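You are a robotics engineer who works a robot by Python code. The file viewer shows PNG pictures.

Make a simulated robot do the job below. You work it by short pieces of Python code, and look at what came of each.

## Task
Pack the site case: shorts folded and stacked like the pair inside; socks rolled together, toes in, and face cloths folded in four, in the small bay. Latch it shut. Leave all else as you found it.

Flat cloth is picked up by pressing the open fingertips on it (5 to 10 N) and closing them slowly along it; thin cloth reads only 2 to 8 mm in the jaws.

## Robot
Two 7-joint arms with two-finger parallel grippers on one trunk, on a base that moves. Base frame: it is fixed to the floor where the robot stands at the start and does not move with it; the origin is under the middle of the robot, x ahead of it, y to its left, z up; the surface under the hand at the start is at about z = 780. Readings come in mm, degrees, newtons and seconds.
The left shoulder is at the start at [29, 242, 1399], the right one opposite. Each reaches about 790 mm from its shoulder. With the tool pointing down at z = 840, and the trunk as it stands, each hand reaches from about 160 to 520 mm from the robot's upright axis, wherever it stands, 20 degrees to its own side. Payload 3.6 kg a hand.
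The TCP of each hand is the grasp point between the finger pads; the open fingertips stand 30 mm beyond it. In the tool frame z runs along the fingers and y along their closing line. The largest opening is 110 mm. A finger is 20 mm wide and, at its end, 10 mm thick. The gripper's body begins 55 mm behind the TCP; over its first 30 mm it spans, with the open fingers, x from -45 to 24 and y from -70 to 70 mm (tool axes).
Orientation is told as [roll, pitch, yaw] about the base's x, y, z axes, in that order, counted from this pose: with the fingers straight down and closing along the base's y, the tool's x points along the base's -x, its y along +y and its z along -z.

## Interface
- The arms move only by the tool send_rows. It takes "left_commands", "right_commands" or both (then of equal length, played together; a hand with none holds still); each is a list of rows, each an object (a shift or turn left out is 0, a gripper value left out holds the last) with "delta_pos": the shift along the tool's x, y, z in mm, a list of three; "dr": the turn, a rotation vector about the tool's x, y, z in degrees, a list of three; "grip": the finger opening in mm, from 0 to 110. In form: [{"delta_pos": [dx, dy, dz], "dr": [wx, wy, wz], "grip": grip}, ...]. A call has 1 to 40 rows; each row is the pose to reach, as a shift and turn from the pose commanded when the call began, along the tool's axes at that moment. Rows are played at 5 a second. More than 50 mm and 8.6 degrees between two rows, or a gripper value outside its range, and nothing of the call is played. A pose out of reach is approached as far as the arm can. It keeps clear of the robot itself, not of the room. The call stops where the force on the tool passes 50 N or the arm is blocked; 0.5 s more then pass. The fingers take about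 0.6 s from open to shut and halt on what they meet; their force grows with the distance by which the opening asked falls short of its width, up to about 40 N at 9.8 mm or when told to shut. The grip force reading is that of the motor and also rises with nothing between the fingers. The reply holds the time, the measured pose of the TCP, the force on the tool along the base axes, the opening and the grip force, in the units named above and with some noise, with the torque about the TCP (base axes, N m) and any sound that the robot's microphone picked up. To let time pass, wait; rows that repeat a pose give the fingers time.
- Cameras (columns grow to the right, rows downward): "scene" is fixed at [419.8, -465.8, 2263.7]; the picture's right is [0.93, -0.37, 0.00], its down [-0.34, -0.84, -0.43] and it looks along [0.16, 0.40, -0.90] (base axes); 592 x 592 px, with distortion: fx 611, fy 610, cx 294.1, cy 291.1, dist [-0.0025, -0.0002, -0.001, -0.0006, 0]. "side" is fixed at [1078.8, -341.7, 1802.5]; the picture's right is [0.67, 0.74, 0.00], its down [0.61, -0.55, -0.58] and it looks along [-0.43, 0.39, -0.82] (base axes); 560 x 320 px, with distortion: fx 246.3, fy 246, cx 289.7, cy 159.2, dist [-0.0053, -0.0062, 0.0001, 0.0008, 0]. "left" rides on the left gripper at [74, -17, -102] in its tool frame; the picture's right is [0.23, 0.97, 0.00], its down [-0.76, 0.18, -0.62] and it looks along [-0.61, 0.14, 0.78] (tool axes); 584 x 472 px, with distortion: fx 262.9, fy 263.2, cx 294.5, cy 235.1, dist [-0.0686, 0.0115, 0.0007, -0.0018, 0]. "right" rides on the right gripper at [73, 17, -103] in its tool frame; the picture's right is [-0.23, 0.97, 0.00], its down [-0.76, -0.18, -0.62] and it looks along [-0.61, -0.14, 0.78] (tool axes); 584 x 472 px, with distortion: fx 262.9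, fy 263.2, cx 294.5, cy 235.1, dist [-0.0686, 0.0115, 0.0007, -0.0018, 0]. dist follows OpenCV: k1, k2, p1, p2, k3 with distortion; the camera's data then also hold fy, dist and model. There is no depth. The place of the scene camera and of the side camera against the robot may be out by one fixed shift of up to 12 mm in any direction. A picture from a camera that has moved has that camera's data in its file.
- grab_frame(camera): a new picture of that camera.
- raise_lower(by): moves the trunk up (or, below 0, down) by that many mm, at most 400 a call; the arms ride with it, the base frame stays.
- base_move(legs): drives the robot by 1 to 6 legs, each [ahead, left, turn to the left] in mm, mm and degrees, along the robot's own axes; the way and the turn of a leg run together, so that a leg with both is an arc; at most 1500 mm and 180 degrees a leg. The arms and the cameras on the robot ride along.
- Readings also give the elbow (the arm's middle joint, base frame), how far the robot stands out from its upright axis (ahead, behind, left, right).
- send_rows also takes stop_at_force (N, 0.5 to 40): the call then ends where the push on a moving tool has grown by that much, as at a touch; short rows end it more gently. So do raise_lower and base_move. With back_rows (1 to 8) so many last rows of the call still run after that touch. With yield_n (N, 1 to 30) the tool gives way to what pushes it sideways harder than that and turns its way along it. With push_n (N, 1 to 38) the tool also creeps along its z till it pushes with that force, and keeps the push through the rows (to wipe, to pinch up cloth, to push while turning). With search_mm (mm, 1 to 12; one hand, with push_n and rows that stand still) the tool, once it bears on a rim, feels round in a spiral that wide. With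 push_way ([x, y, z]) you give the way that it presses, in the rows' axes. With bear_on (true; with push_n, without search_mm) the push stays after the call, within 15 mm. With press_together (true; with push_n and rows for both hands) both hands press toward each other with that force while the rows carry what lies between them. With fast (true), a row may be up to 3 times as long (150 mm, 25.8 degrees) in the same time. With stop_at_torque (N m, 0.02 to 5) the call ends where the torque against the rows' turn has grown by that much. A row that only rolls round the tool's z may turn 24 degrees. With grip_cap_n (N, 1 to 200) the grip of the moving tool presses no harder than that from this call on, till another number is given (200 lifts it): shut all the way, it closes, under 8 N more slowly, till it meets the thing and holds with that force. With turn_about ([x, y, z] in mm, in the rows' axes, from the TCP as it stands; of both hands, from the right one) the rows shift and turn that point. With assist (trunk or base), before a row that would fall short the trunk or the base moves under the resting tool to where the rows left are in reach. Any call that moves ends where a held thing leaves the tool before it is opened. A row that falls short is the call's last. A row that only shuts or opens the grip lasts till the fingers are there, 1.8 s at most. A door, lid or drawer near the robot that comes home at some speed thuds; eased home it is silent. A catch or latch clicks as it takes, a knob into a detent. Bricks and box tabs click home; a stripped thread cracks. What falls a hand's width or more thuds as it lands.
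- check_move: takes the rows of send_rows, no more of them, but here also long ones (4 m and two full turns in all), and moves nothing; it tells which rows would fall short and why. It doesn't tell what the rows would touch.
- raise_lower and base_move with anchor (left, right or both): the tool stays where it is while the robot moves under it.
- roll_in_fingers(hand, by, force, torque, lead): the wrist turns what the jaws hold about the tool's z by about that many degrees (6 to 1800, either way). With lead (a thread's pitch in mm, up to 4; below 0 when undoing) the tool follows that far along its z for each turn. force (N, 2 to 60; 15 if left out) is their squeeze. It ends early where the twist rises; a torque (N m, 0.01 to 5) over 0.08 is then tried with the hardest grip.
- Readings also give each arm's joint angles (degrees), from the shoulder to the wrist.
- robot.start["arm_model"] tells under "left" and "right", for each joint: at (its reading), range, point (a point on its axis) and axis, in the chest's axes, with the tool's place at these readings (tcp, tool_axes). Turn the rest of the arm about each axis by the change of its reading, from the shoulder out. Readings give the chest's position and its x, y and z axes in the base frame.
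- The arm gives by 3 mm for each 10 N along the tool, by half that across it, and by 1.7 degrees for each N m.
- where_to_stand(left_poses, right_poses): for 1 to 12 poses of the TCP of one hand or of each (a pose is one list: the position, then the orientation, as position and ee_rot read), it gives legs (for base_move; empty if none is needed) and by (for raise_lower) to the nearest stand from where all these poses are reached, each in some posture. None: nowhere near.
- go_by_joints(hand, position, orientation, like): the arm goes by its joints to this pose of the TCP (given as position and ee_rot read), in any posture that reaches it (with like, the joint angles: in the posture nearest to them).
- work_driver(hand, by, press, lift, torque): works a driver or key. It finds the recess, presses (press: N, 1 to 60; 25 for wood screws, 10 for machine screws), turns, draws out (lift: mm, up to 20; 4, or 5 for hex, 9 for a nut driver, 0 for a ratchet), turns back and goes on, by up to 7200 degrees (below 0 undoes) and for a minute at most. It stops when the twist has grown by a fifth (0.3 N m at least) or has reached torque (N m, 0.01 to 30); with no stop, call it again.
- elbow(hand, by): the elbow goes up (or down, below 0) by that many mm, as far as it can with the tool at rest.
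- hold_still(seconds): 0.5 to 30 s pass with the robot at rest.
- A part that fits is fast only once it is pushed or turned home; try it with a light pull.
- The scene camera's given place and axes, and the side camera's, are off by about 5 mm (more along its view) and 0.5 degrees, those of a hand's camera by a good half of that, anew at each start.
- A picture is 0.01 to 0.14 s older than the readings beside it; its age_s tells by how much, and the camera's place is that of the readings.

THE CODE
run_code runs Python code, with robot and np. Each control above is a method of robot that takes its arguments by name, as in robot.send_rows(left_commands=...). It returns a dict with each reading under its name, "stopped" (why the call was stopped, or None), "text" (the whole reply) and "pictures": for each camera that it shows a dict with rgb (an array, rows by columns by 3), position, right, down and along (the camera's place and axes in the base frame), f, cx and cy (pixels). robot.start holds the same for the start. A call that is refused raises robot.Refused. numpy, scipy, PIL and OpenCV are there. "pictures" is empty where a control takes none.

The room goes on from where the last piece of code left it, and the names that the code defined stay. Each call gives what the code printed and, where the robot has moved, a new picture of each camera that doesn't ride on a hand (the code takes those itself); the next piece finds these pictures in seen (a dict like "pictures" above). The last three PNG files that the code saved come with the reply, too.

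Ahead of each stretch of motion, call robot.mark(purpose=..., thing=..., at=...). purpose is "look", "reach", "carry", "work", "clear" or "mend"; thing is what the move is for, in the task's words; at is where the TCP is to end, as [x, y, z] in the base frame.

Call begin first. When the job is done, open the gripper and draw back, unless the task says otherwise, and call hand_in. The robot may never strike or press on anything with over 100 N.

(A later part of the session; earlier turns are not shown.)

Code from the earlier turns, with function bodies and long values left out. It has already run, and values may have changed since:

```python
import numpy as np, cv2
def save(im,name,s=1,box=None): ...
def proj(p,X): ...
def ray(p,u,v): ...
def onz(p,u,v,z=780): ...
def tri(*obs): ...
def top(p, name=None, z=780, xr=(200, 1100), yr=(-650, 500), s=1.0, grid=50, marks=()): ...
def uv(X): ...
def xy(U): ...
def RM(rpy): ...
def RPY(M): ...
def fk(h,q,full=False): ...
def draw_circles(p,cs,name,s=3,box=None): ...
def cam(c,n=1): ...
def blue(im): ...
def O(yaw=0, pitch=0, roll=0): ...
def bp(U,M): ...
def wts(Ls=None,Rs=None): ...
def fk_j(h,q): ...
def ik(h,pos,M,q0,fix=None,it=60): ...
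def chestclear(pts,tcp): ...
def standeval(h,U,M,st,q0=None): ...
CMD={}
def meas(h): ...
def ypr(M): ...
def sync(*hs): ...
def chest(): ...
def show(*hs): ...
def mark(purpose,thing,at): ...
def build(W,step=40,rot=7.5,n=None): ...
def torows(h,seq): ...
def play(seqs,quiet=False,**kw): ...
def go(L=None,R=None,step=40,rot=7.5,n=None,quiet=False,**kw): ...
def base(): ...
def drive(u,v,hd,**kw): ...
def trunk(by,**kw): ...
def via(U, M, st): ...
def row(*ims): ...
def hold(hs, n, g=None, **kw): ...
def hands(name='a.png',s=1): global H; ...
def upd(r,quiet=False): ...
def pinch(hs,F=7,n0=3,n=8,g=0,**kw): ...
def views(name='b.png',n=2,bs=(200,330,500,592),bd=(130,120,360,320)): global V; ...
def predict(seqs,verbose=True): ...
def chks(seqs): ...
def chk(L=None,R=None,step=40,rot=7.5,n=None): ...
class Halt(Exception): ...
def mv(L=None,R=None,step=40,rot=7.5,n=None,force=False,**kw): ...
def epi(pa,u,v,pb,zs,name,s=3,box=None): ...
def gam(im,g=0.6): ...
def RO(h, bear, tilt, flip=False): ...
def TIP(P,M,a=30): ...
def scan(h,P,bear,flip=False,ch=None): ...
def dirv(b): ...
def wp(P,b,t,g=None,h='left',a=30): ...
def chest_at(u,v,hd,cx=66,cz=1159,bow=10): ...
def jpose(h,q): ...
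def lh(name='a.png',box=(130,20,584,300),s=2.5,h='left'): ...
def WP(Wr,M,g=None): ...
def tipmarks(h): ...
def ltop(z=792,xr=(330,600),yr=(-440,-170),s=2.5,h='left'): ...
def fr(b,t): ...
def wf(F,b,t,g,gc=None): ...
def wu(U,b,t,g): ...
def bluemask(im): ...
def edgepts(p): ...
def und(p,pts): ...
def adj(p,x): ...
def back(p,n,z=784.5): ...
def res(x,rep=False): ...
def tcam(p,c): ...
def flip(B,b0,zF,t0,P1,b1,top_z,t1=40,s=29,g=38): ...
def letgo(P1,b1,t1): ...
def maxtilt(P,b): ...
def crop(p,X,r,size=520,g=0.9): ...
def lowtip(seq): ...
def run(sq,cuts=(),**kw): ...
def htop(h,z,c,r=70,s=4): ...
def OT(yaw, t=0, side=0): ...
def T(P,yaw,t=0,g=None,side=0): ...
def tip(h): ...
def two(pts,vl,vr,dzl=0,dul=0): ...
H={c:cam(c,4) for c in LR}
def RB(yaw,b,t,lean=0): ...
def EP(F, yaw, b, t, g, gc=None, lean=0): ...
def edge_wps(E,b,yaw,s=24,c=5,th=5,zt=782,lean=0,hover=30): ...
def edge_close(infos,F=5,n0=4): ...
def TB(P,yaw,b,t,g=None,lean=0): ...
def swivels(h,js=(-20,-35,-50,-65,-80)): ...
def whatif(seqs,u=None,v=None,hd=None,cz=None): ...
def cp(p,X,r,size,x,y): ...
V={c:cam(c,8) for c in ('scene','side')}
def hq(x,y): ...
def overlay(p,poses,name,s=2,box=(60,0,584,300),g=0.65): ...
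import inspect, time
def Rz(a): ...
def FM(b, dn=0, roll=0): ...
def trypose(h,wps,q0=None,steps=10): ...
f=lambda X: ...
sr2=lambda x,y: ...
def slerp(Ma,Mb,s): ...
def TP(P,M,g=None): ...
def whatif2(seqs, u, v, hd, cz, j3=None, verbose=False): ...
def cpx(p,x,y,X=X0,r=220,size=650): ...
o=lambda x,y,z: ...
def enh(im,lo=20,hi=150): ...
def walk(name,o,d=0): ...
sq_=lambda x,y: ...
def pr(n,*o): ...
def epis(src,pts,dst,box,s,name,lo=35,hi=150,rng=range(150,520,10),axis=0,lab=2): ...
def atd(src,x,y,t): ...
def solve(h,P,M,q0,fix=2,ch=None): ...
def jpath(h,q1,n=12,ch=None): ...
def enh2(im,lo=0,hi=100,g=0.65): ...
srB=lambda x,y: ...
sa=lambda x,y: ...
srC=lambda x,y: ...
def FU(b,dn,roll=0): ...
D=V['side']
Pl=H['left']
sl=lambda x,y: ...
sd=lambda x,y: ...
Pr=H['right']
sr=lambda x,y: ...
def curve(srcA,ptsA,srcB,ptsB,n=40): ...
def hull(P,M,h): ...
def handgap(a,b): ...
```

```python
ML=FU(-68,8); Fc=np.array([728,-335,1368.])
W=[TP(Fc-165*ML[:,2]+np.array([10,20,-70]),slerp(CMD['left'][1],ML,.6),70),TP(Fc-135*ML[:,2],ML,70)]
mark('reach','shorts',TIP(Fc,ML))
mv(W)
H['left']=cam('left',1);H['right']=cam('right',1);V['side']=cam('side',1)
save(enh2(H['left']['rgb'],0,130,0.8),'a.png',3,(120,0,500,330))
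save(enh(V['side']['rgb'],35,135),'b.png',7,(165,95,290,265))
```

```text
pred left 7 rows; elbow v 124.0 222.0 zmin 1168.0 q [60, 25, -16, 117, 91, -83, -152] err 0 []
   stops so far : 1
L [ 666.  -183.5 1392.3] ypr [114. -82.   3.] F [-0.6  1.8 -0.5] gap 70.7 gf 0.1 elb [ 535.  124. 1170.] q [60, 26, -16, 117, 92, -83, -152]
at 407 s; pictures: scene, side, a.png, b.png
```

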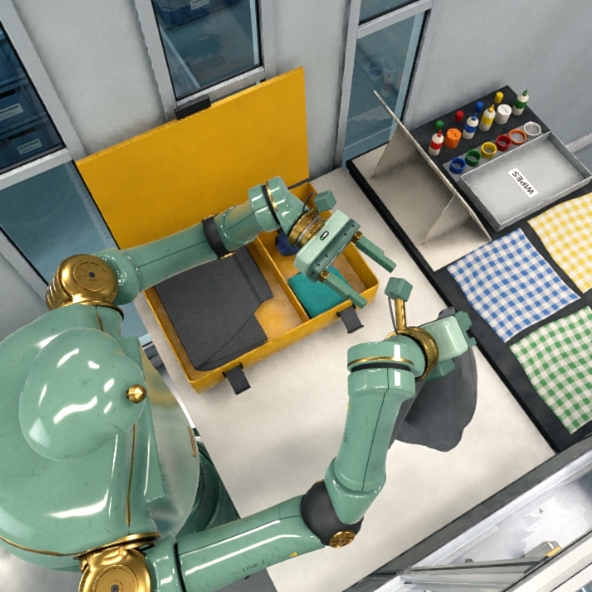

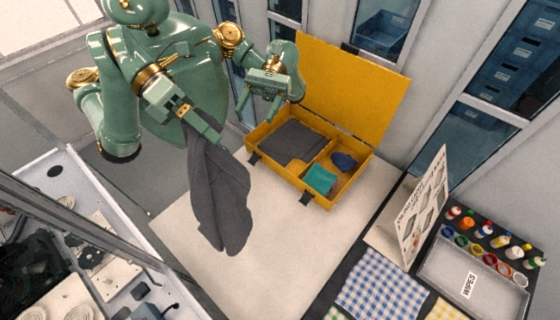

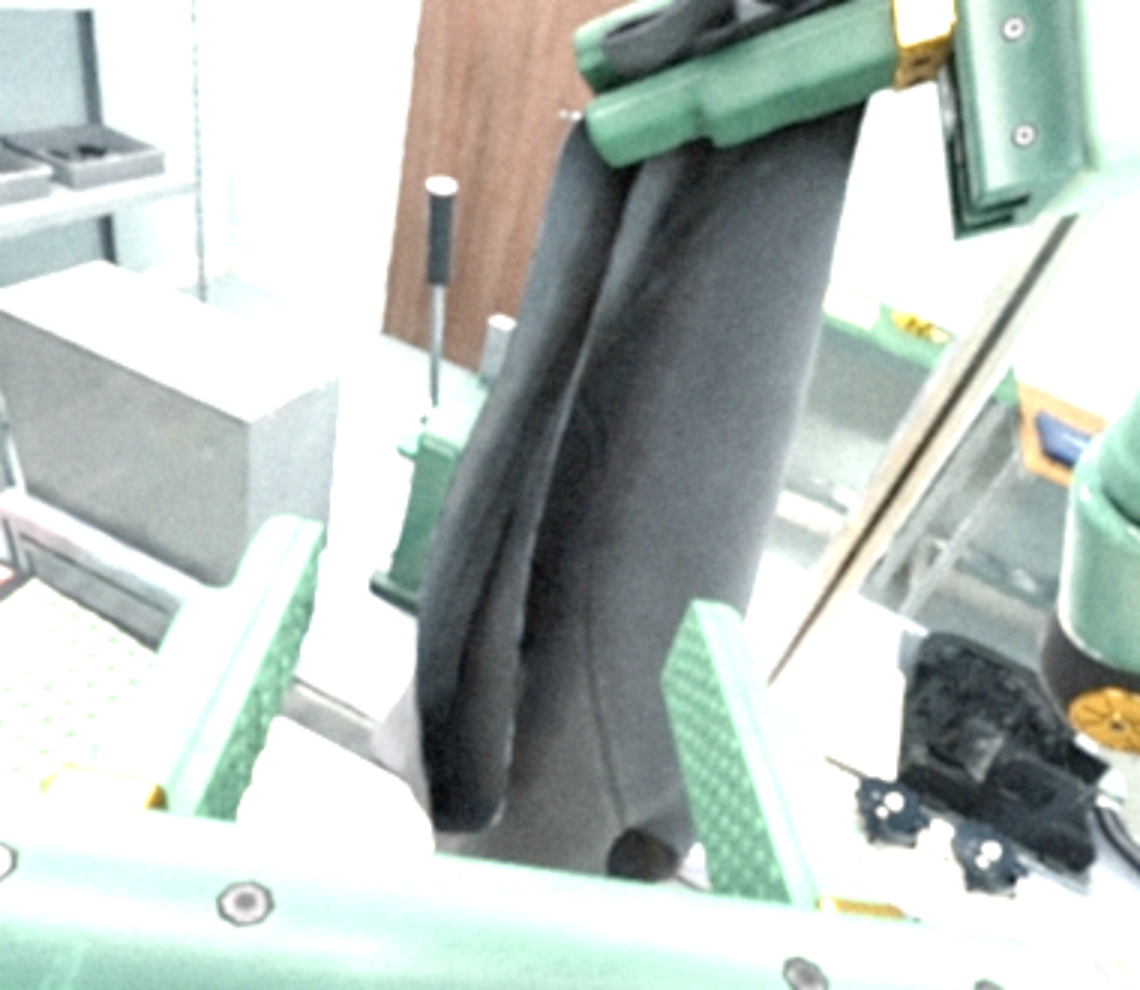

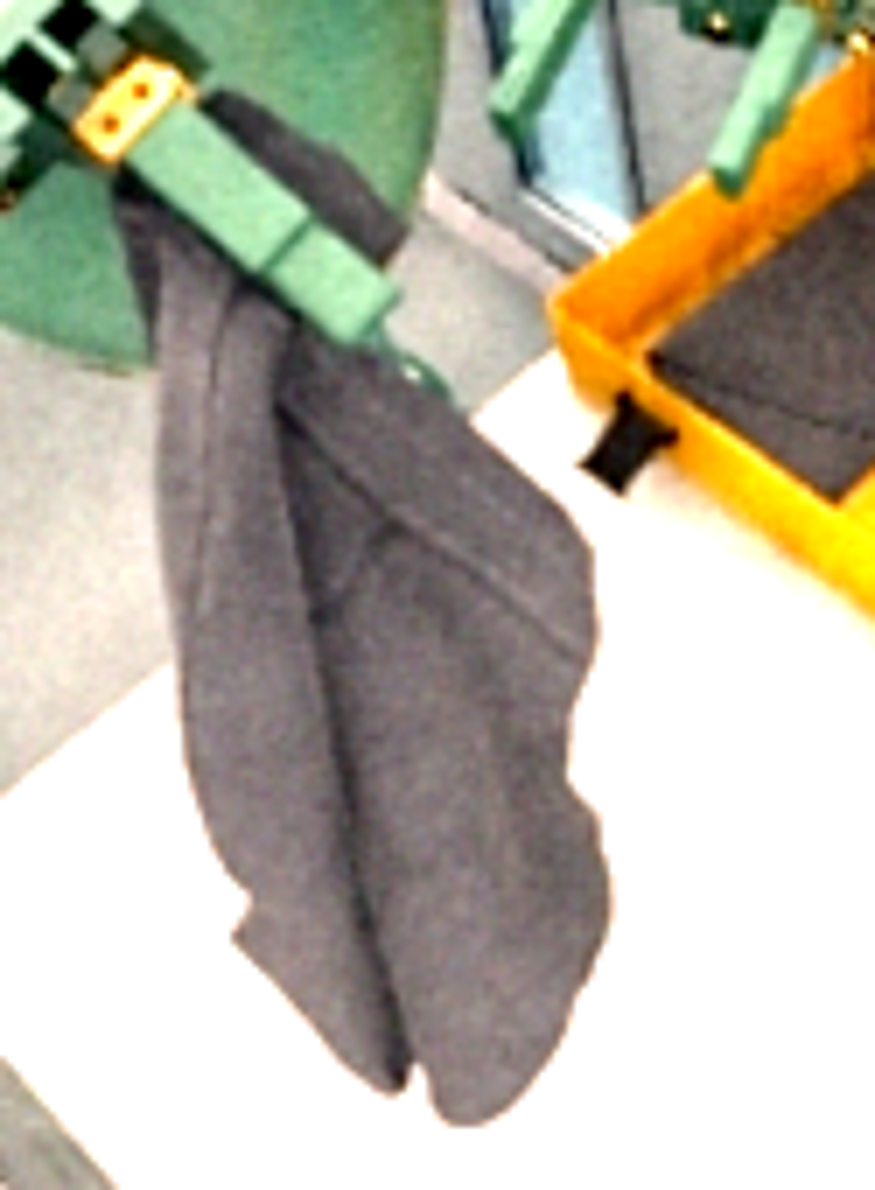

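```python
Pl=H['left'];Pr=H['right'];D=V['side']
sl=lambda x,y:(Pl,120+x/3-0.5,y/3-0.5)
sd=lambda x,y:(D,165+x/7-0.5,95+y/7-0.5)
sr=lambda x,y:(Pr,20+x/3-0.5,120+y/3-0.5)
save(enh2(Pr['rgb'],0,130,0.8),'a.png',3,(20,120,360,340))
print('far (left/side)')
far=curve(sl,[(572,130),(545,220),(520,310),(480,420),(440,520),(420,610),(415,690),(425,770),(437,828)],sd,[(330,300),(380,347),(430,385),(470,417),(520,462),(565,502),(590,550)])
print('arc',np.r_[0,np.cumsum(np.linalg.norm(np.diff(far[::-1],axis=0),axis=1))][::-1].round())
print('near (left/right)')
near=curve(sl,[(630,180),(610,260),(588,345),(565,420),(545,490),(525,600),(515,720),(500,815)],sr,[(285,340),(350,325),(410,308),(470,302),(540,312),(610,320),(665,320),(760,325)])
for t in range(300,480,20): print(t,atd(sd,395,522,t+150).round(),end=' ')
```

```text
far (left/side)
(572, 130) [ 730. -343. 1439.] 0.7 [369. 336.]
(545, 220) [ 729. -335. 1416.] 0.5 [407. 368.]
(520, 310) [ 727. -326. 1392.] 0.6 [443. 395.]
(480, 420) [ 728. -315. 1360.] 0.8 [492. 437.]
(440, 520) [ 731. -304. 1325.] 0.1 [541. 481.]
(420, 610) [ 729. -295. 1292.] 0.2 [571. 514.]
(415, 690) [ 722. -288. 1260.] 0.0 [584. 539.]
(425, 770) [ 708. -278. 1231.] 0.3 [586. 543.]
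(437, 828) [ 696. -271. 1209.] 0.2 [586. 543.]
arc [248. 224. 199. 164. 128.  94.  60.  26.   0.]
near (left/right)
(630, 180) [ 708. -336. 1433.] 0.4 [670. 320.]
(610, 260) [ 706. -332. 1413.] 0.6 [604. 319.]
(588, 345) [ 704. -326. 1390.] 0.3 [536. 311.]
(565, 420) [ 703. -319. 1368.] 0.4 [481. 304.]
(545, 490) [ 702. -316. 1345.] 0.0 [443. 305.]
(525, 600) [ 697. -311. 1303.] 0.3 [380. 317.]
(515, 720) [ 685. -304. 1253.] 0.4 [302. 336.]
(500, 815) [ 682. -302. 1194.] 11.0 [285. 340.]
300 [ 789. -382. 1448.] 320 [ 778. -377. 1432.] 340 [ 767. -373. 1416.] 360 [ 756. -368. 1400.] 380 [ 746. -364. 1384.] 400 [ 735. -359. 1368.] 420 [ 724. -355. 1352.] 440 [ 713. -350. 1335.] 460 [ 702. -346. 1319.]
at 407 s; pictures: a.png
```

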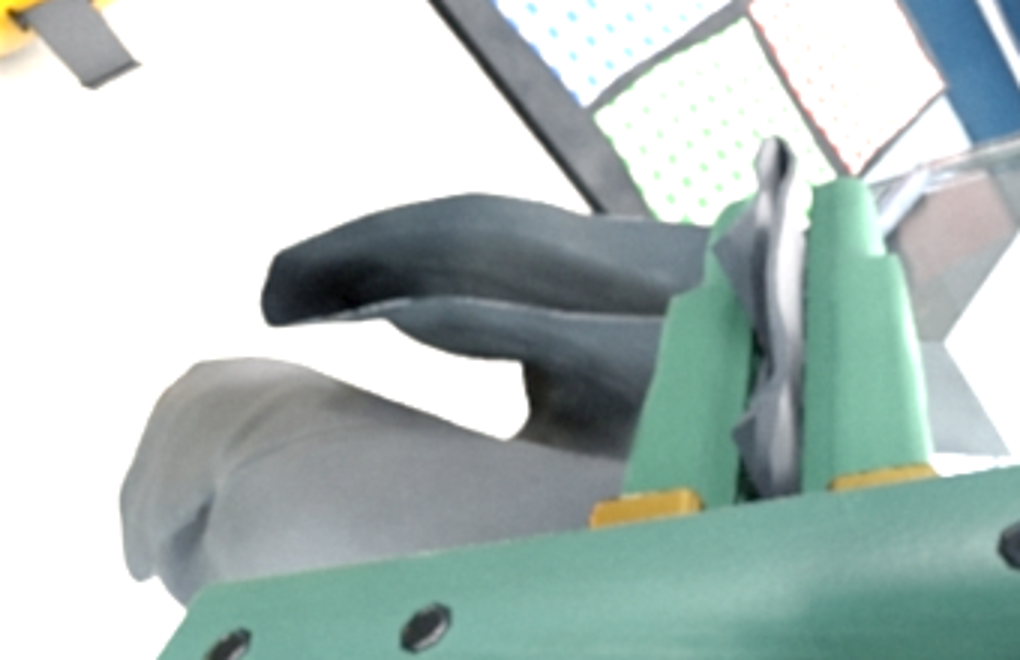

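```python
ML=FU(-73,11); Fc=np.array([719,-341,1351.])
W=[TP(Fc-55*ML[:,2],ML,66),TP(Fc,ML,64)]
print([handgap(w_,CMD['right']) for w_ in W])
mark('reach','shorts',TIP(Fc,ML))
mv(W,step=26)
H['left']=cam('left',1); save(enh2(H['left']['rgb'],0,130,0.8),'a.png',2,(100,0,520,330))
V['side']=cam('side',1); save(enh(V['side']['rgb'],35,135),'b.png',7,(165,95,290,205))
```

```text
[(90, np.int64(13), np.int64(9)), (66, np.int64(13), np.int64(9))]
  pred left 7 rows; elbow v 21.0 107.0 zmin 1167.0 q [65, 8, -26, 94, 81, -76, -167] err 0 []
   stops so far : 1
L [ 708.3 -312.6 1357.7] ypr [108. -79.   1.] F [-0.5  2.2 -0.6] gap 64.6 gf 0.1 elb [ 544.   24. 1179.] q [65, 8, -27, 94, 82, -76, -166]
at 410 s; pictures: scene, side, a.png, b.png
```

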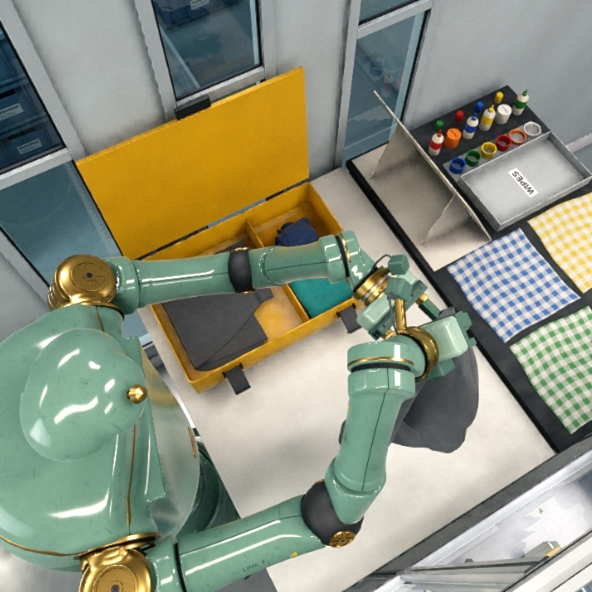

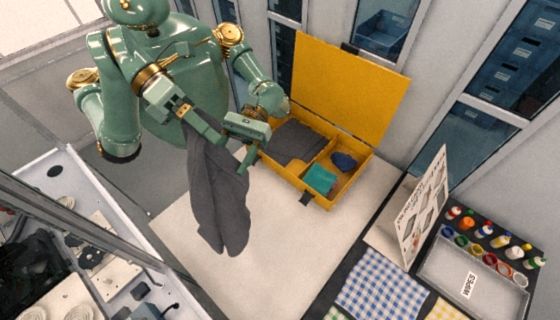

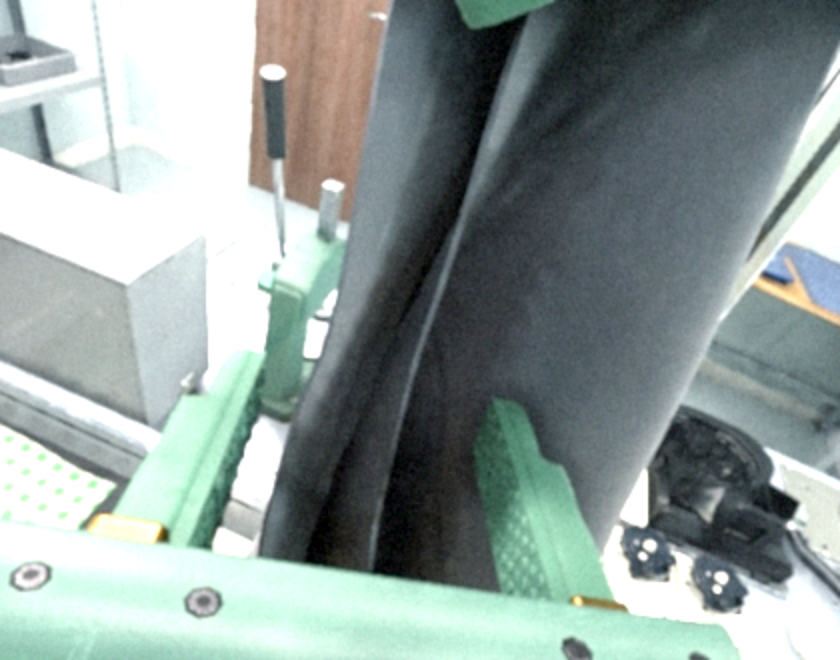

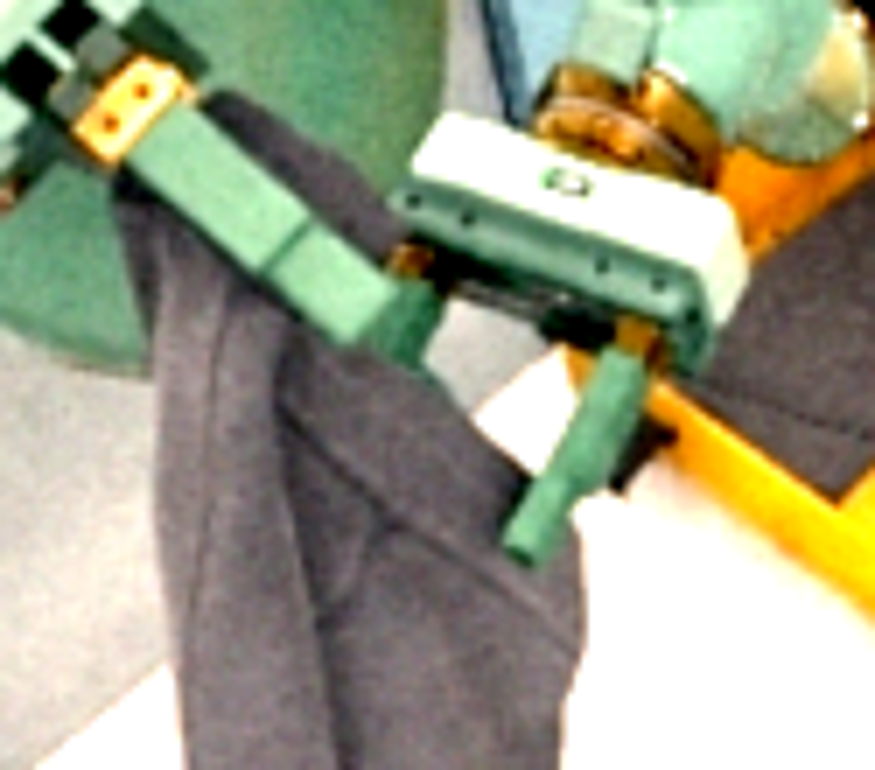

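```python
Fc2=Fc-4*ML[:,1]
mv([TP(Fc2,ML,0)],n=[1],grip_cap_n=200)
H['left']=cam('left',1); save(enh2(H['left']['rgb'],0,130,0.8),'a.png',2,(100,0,520,330))
V['side']=cam('side',1); save(enh(V['side']['rgb'],35,135),'b.png',7,(165,95,290,205)); show()
```

```text
pred left 1 rows; elbow v 24.0 24.0 zmin 1179.0 q [65, 8, -26, 93, 82, -75, -168] err 0 []
   stops so far : 1
L [ 712.9 -311.6 1357.8] ypr [109. -79.   2.] F [-0.6  1.8 -0.4] gap 3.0 gf 40.0 elb [ 545.   24. 1180.] q [66, 8, -26, 94, 82, -76, -167]
L [ 712.9 -311.6 1357.8] ypr [109. -79.   2.] F [-0.6  1.8 -0.4] gap 3.0 gf 40.0 elb [ 545.   24. 1180.] q [66, 8, -26, 94, 82, -76, -167]
R [ 709.4 -343.1 1467.8] ypr [-94. -21.  53.] F [-1.  -2.  -3.1] gap 6.5 gf 12.1 elb [ 449. -464. 1321.] q [92, -1, -24, 81, 165, 130, -94]
at 415 s; pictures: scene, side, a.png, b.png
```

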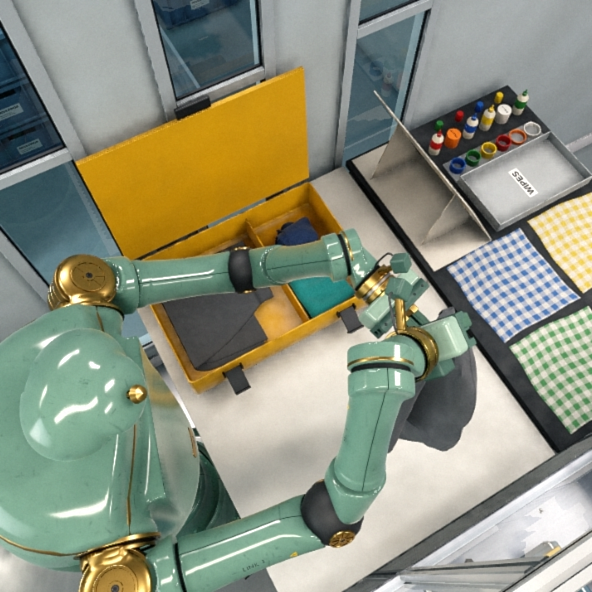

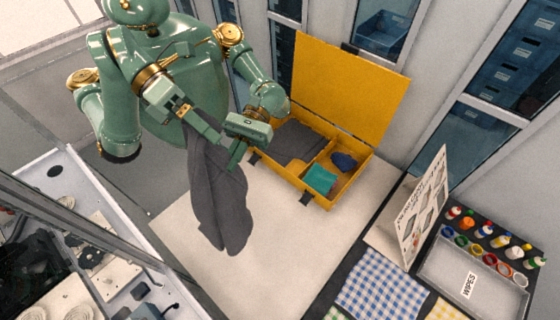

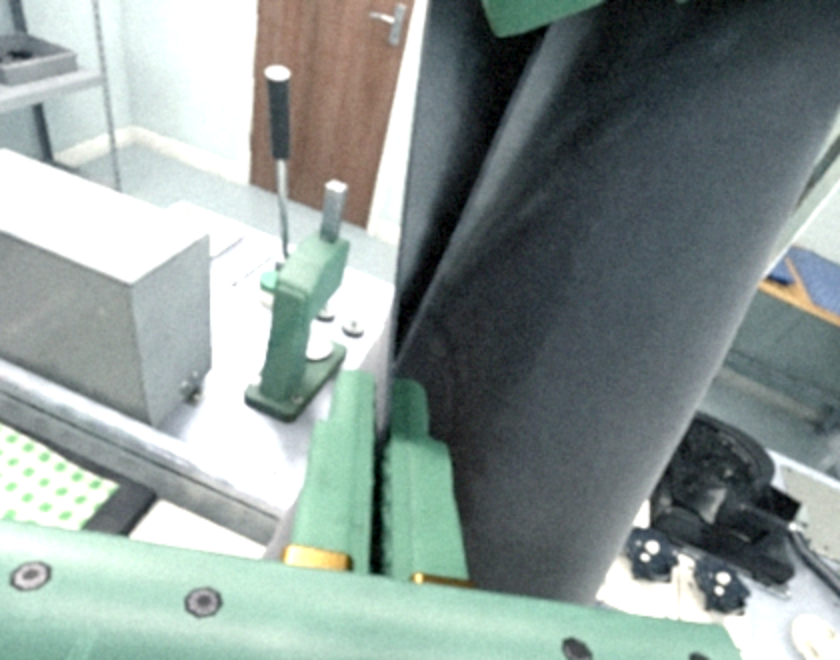

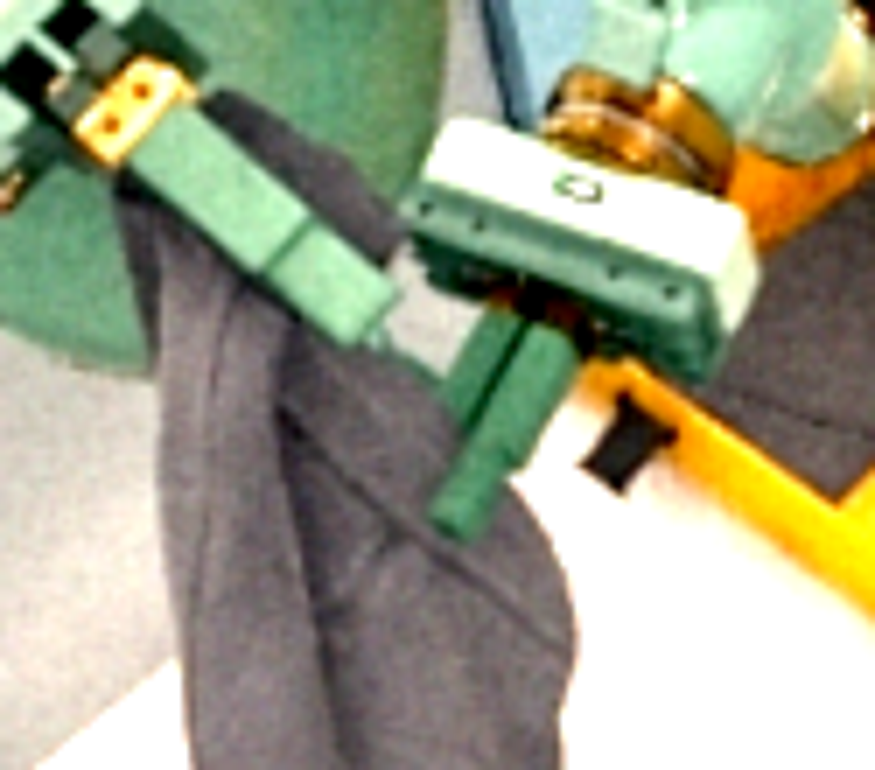

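```python
RwA=[TP((715,-385,1425),FM(10,32,-225)),TP((700,-405,1405),FM(10,30,-205),55),TP((640,-440,1400),FM(10,28,-165),70)]
print([handgap(CMD['left'],w_) for w_ in RwA])
mark('clear','shorts',RwA[-1][0])
mv(R=RwA,step=30,rot=8.3)
V['scene']=cam('scene',1);V['side']=cam('side',1);H['left']=cam('left',1)
X0=(715,-350,1180)
save(row(enh(crop(V['scene'],X0,300,700),30,160),enh(crop(V['side'],X0,300,700),30,160)),'b.png')
save(enh2(H['left']['rgb'],0,130,0.8),'a.png',2,(60,0,584,330))
```

```text
[(74, np.int64(13), np.int64(9)), (82, np.int64(13), np.int64(9)), (133, np.int64(13), np.int64(3))]
  pred right 11 rows; elbow v -513.0 -476.0 zmin 1218.0 q [72, 7, -7, 115, 144, 158, -43] err 0 []
   stops so far : 1
R [ 612.8 -443.1 1415.6] ypr [161. -59. -26.] F [-1.3 -2.  -0.5] gap 69.5 gf 0.2 elb [ 428. -497. 1216.] q [72, 4, -5, 115, 134, 165, -53]
at 419 s; pictures: scene, side, b.png, a.png
```

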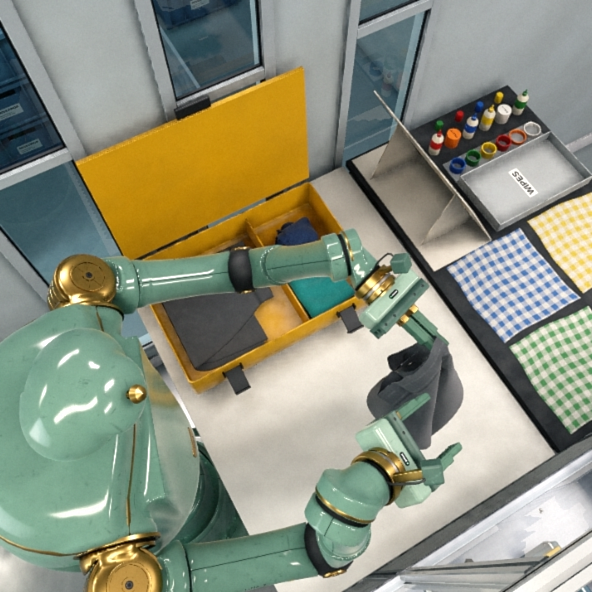

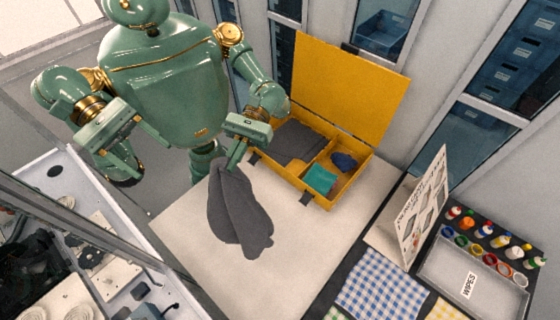

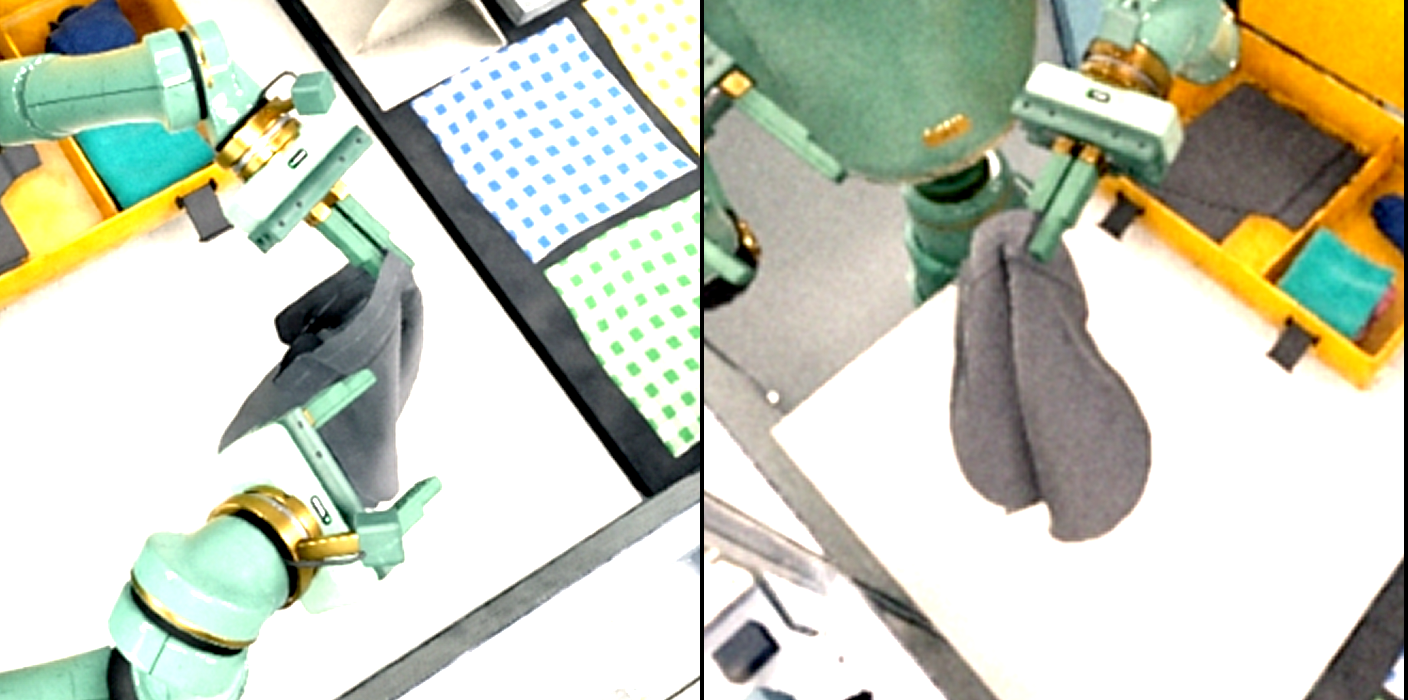

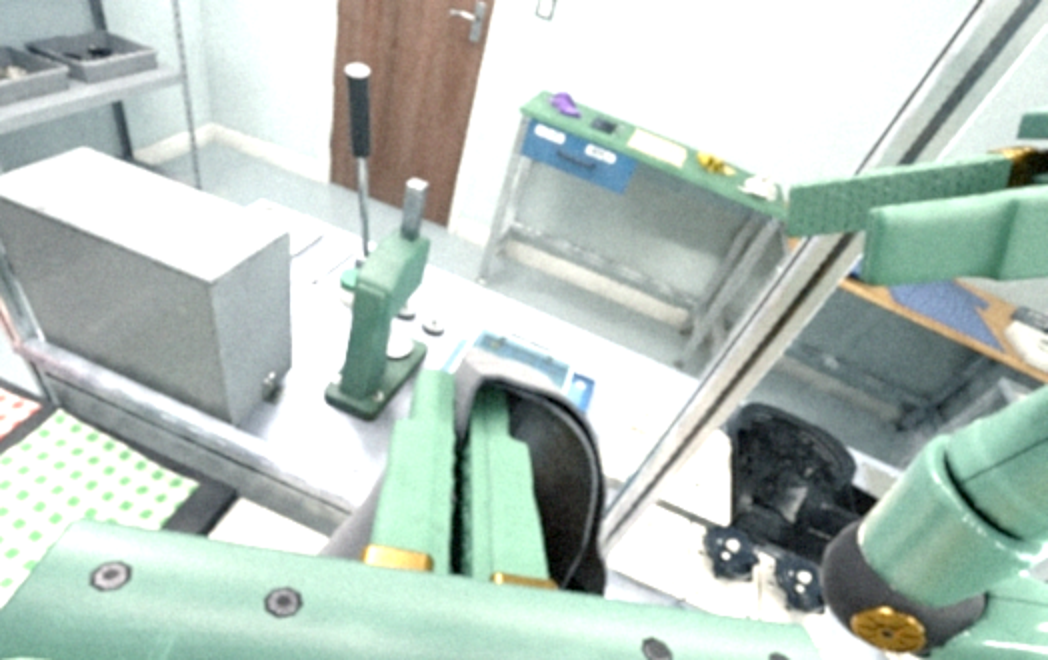

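```python
MLs=FU(-33,26); GL=np.array([805,-335,1365.]); MR=FM(5,22); Fh=np.array([615,-385,1215.])
Lw=[TP((760,-338,1358),FU(-55,18)),TP(GL,MLs)]
Rw=[TP((615,-430,1310),FM(8,26,-85),90),TP(Fh,MR,100)]
sq=build({'left':Lw,'right':Rw},step=30,rot=8.3); print([handgap(a,b)[0] for a,b in zip(sq['left'],sq['right'])])
mark('reach','shorts',TIP(Fh,MR))
mv(Lw,Rw,step=30,rot=8.3)
time.sleep(2.5)
V['scene']=cam('scene',1);V['side']=cam('side',1);H['right']=cam('right',1)
X0=(780,-340,1200)
save(row(enh(crop(V['scene'],X0,280,700),30,160),enh(crop(V['side'],X0,280,700),30,160)),'b.png')
save(enh2(H['right']['rgb'],0,130,0.8),'a.png',2,(0,0,584,400))
```

```text
[129, 126, 123, 121, 120, 120, 120, 120, 122, 124, 128, 132, 135, 135, 137, 138, 138, 140, 144, 144, 145]
  pred left 21 rows; elbow v -39.0 23.0 zmin 1182.0 q [81, -2, -35, 78, 51, -98, -125] err 0 []
  pred right 21 rows; elbow v -498.0 -317.0 zmin 1046.0 q [24, -23, -6, 138, 138, 116, 122] err 0 []
   stops so far : 1
L [ 781.  -320.  1378.8] ypr [146. -64.  -0.] F [-1.4  1.3 -3. ] gap 3.0 gf 40.0 elb [ 551.  -39. 1260.] q [81, -2, -35, 78, 51, -99, -125]
R [ 587.2 -386.7 1227.5] ypr [ 5. 68.  0.] F [-1.5 -2.1 -0.4] gap 98.8 gf 0.0 elb [ 297. -376. 1033.] q [26, -11, -11, 138, 142, 117, 134]
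at 428 s; pictures: scene, side, b.png, a.png
```

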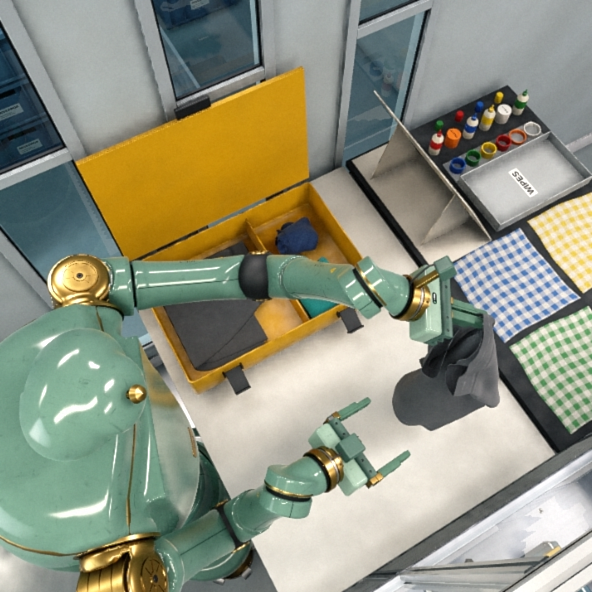

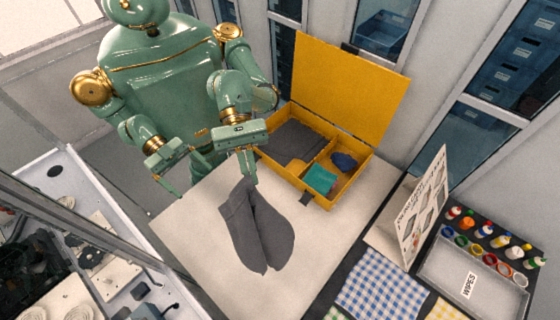

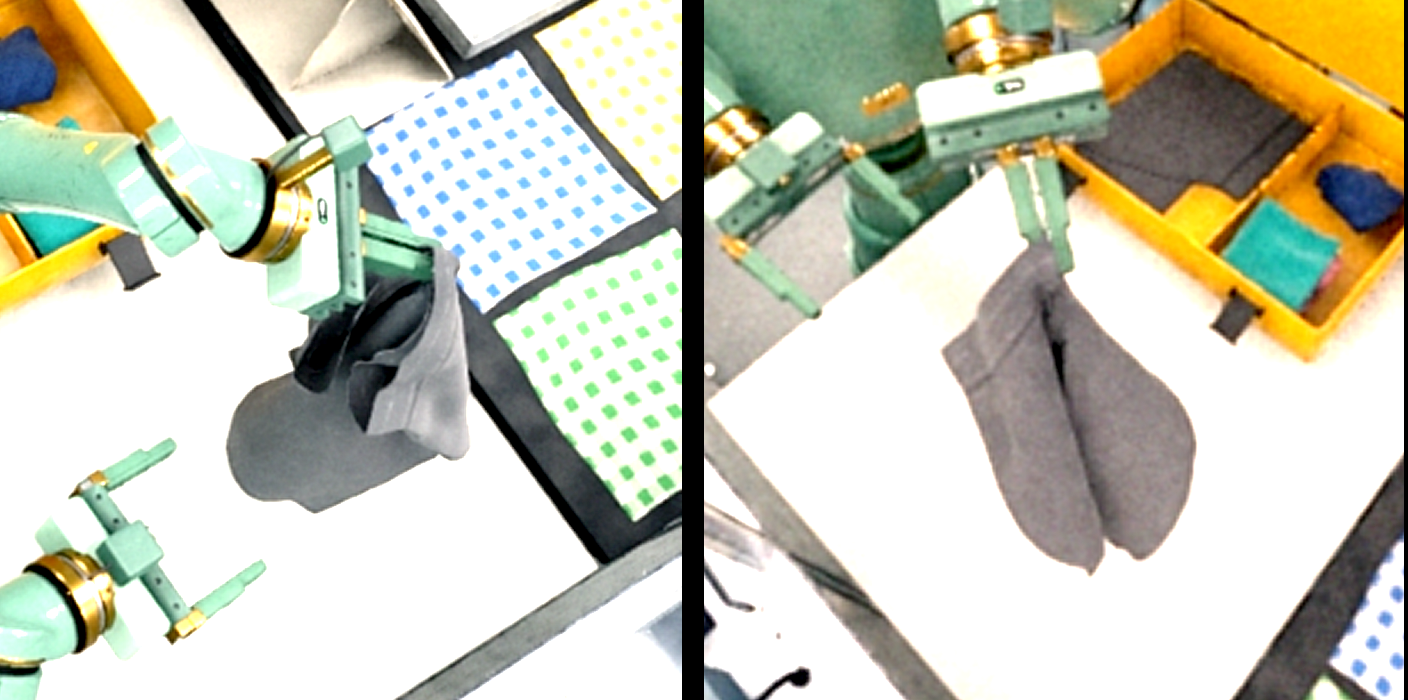

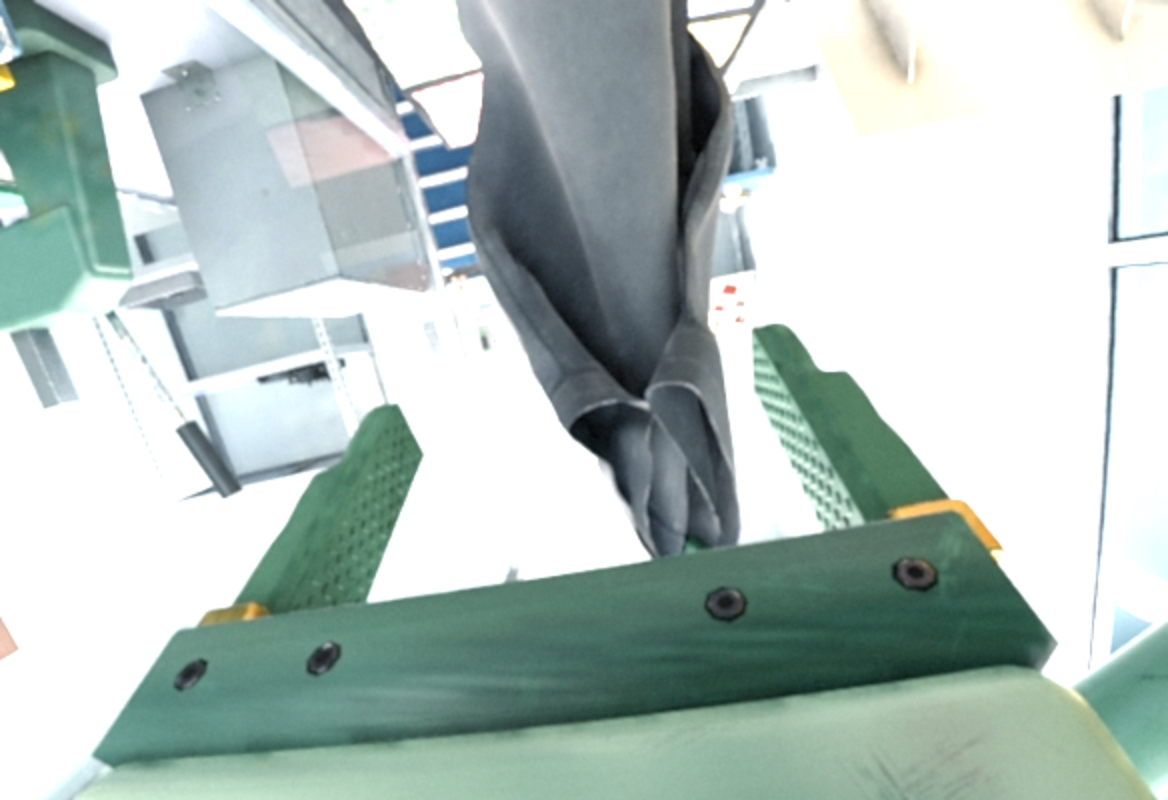

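```python
time.sleep(2.0)
V['scene']=cam('scene',3);V['side']=cam('side',3);H['right']=cam('right',3)
save(enh2(H['right']['rgb'],0,140,0.85),'a.png',6,(225,110,400,290))
save(enh(V['scene']['rgb'],15,140),'b.png',11,(410,310,505,412))
save(enh(V['side']['rgb'],35,135),'c.png',14,(212,165,277,235))
```

```text
at 428 s; pictures: a.png, b.png, c.png
```

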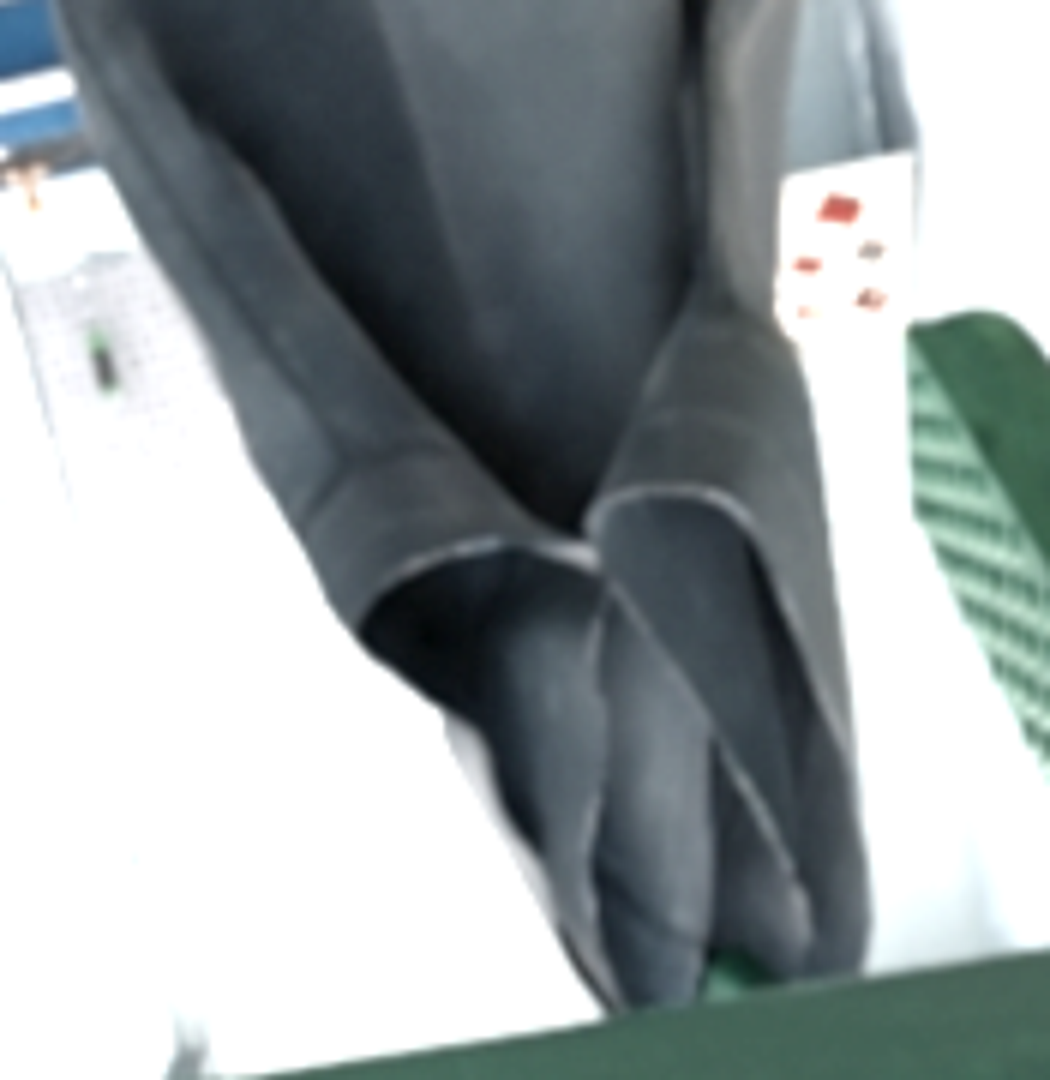

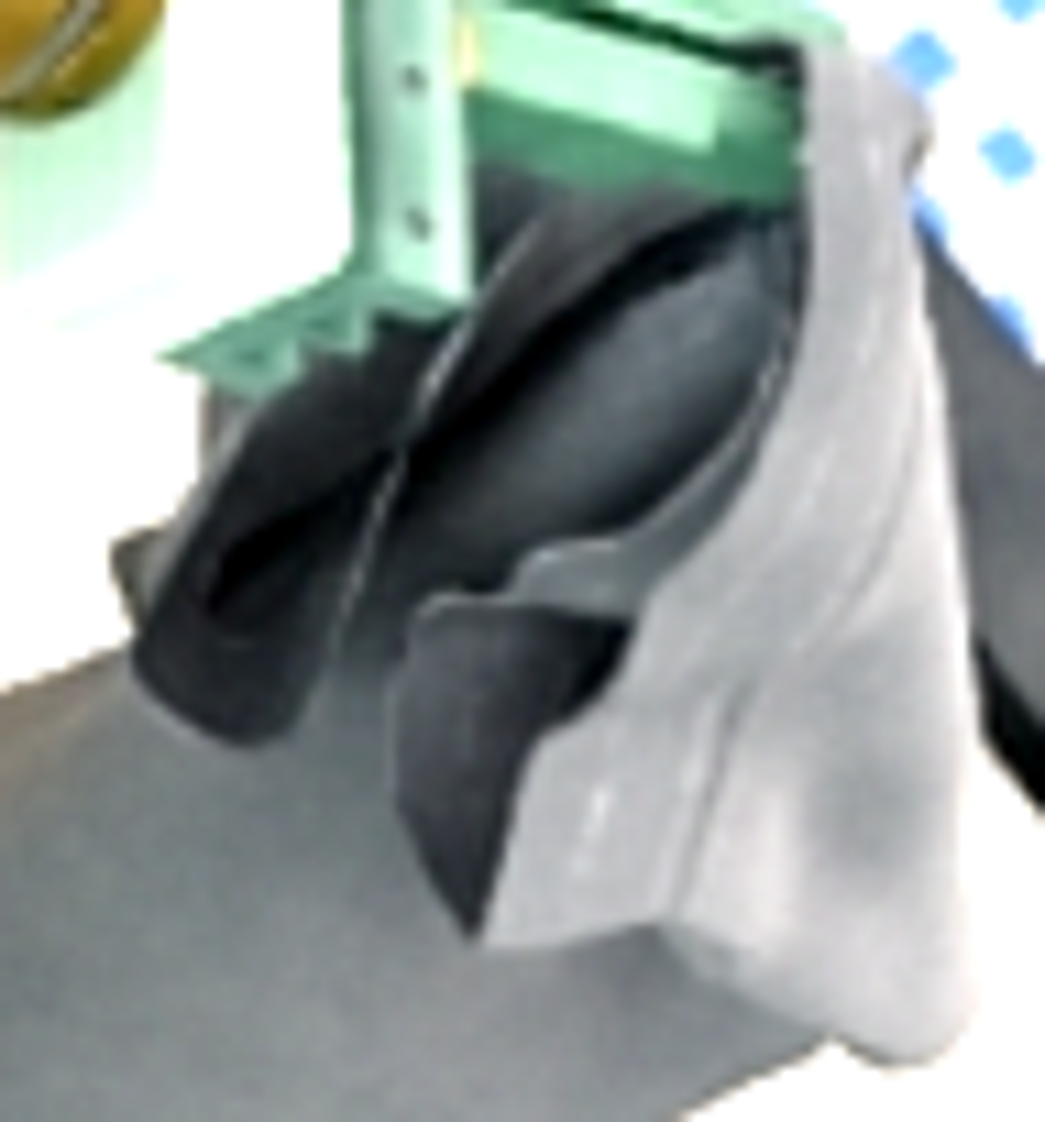

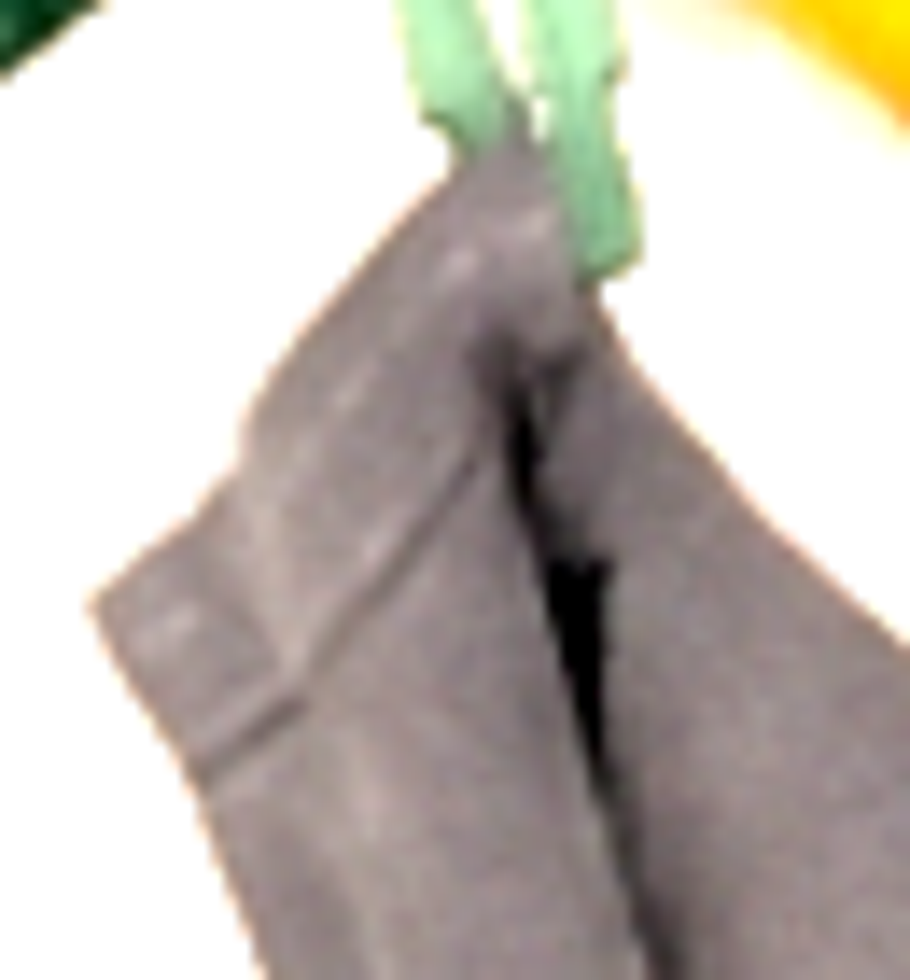

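```python
Pr=H['right'];S=V['scene'];D=V['side']
sr=lambda x,y:(Pr,225+x/6-0.5,110+y/6-0.5)
sa=lambda x,y:(S,410+x/11-0.5,310+y/11-0.5)
sd=lambda x,y:(D,212+x/14-0.5,165+y/14-0.5)
pr('W1 crease',sr(358,630),sa(478,945),sd(88,603)); pr('W1 band low',sr(302,530),sa(668,925),sd(205,785))
print('W1 rim'); a1=curve(sr,[(420,562),(500,540),(560,548),(600,568),(598,700),(595,860)],sa,[(478,945),(400,800),(392,690),(425,600),(510,590),(535,550),(620,540),(720,440),(790,320)])
print('W2 inner'); a2=curve(sr,[(660,488),(600,505),(590,535),(640,630),(720,750),(800,900)],sa,[(200,730),(260,748),(300,720),(335,650),(375,520),(420,400),(480,290),(540,215)])
print('W2 outer'); a3=curve(sr,[(720,497),(755,540),(800,660)],sa,[(260,748),(200,730),(132,665),(170,560),(260,420)])
print('W1 outer'); a4=curve(sr,[(440,700),(485,740),(505,810),(560,930)],sa,[(478,945),(530,750),(600,700),(640,600),(720,520),(790,380),(805,200)])
print(tip('left').round())
```

```text
W1 crease [ 734. -404. 1246.] [[-4.0, -0.0], [-0.6, -1.6], [0.3, -0.5]]
W1 band low [ 768. -413. 1231.] [[-3.6, -0.2], [-0.9, -2.6], [-0.3, -0.1]]
W1 rim
(420, 562) [ 738. -387. 1238.] 1.0 [422. 842.]
(500, 540) [ 745. -372. 1239.] 0.5 [395. 734.]
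(560, 548) [ 767. -360. 1246.] 0.0 [481. 593.]
(600, 568) [ 829. -349. 1263.] 2.0 [785. 328.]
(598, 700) [ 816. -355. 1290.] 0.1 [785. 328.]
(595, 860) [ 736. -367. 1299.] 0.1 [420. 613.]
W2 inner
(660, 488) [ 764. -340. 1238.] 0.3 [377. 515.]
(600, 505) [ 721. -355. 1233.] 0.1 [205. 732.]
(590, 535) [ 721. -358. 1237.] 0.0 [221. 736.]
(640, 630) [ 747. -350. 1261.] 0.3 [359. 572.]
(720, 750) [ 760. -337. 1290.] 0.1 [420. 400.]
(800, 900) [ 774. -327. 1331.] 5.3 [536. 220.]
W2 outer
(720, 497) [ 723. -335. 1236.] 0.1 [151. 613.]
(755, 540) [ 731. -329. 1246.] 0.2 [182. 541.]
(800, 660) [ 742. -324. 1271.] 1.8 [255. 428.]
W1 outer
(440, 700) [ 749. -389. 1266.] 0.2 [527. 760.]
(485, 740) [ 769. -382. 1281.] 0.1 [627. 633.]
(505, 810) [ 766. -381. 1296.] 0.3 [637. 608.]
(560, 930) [ 783. -375. 1331.] 0.1 [759. 442.]
[ 804. -335. 1366.]
at 428 s; pictures: none, as the robot has not moved
```

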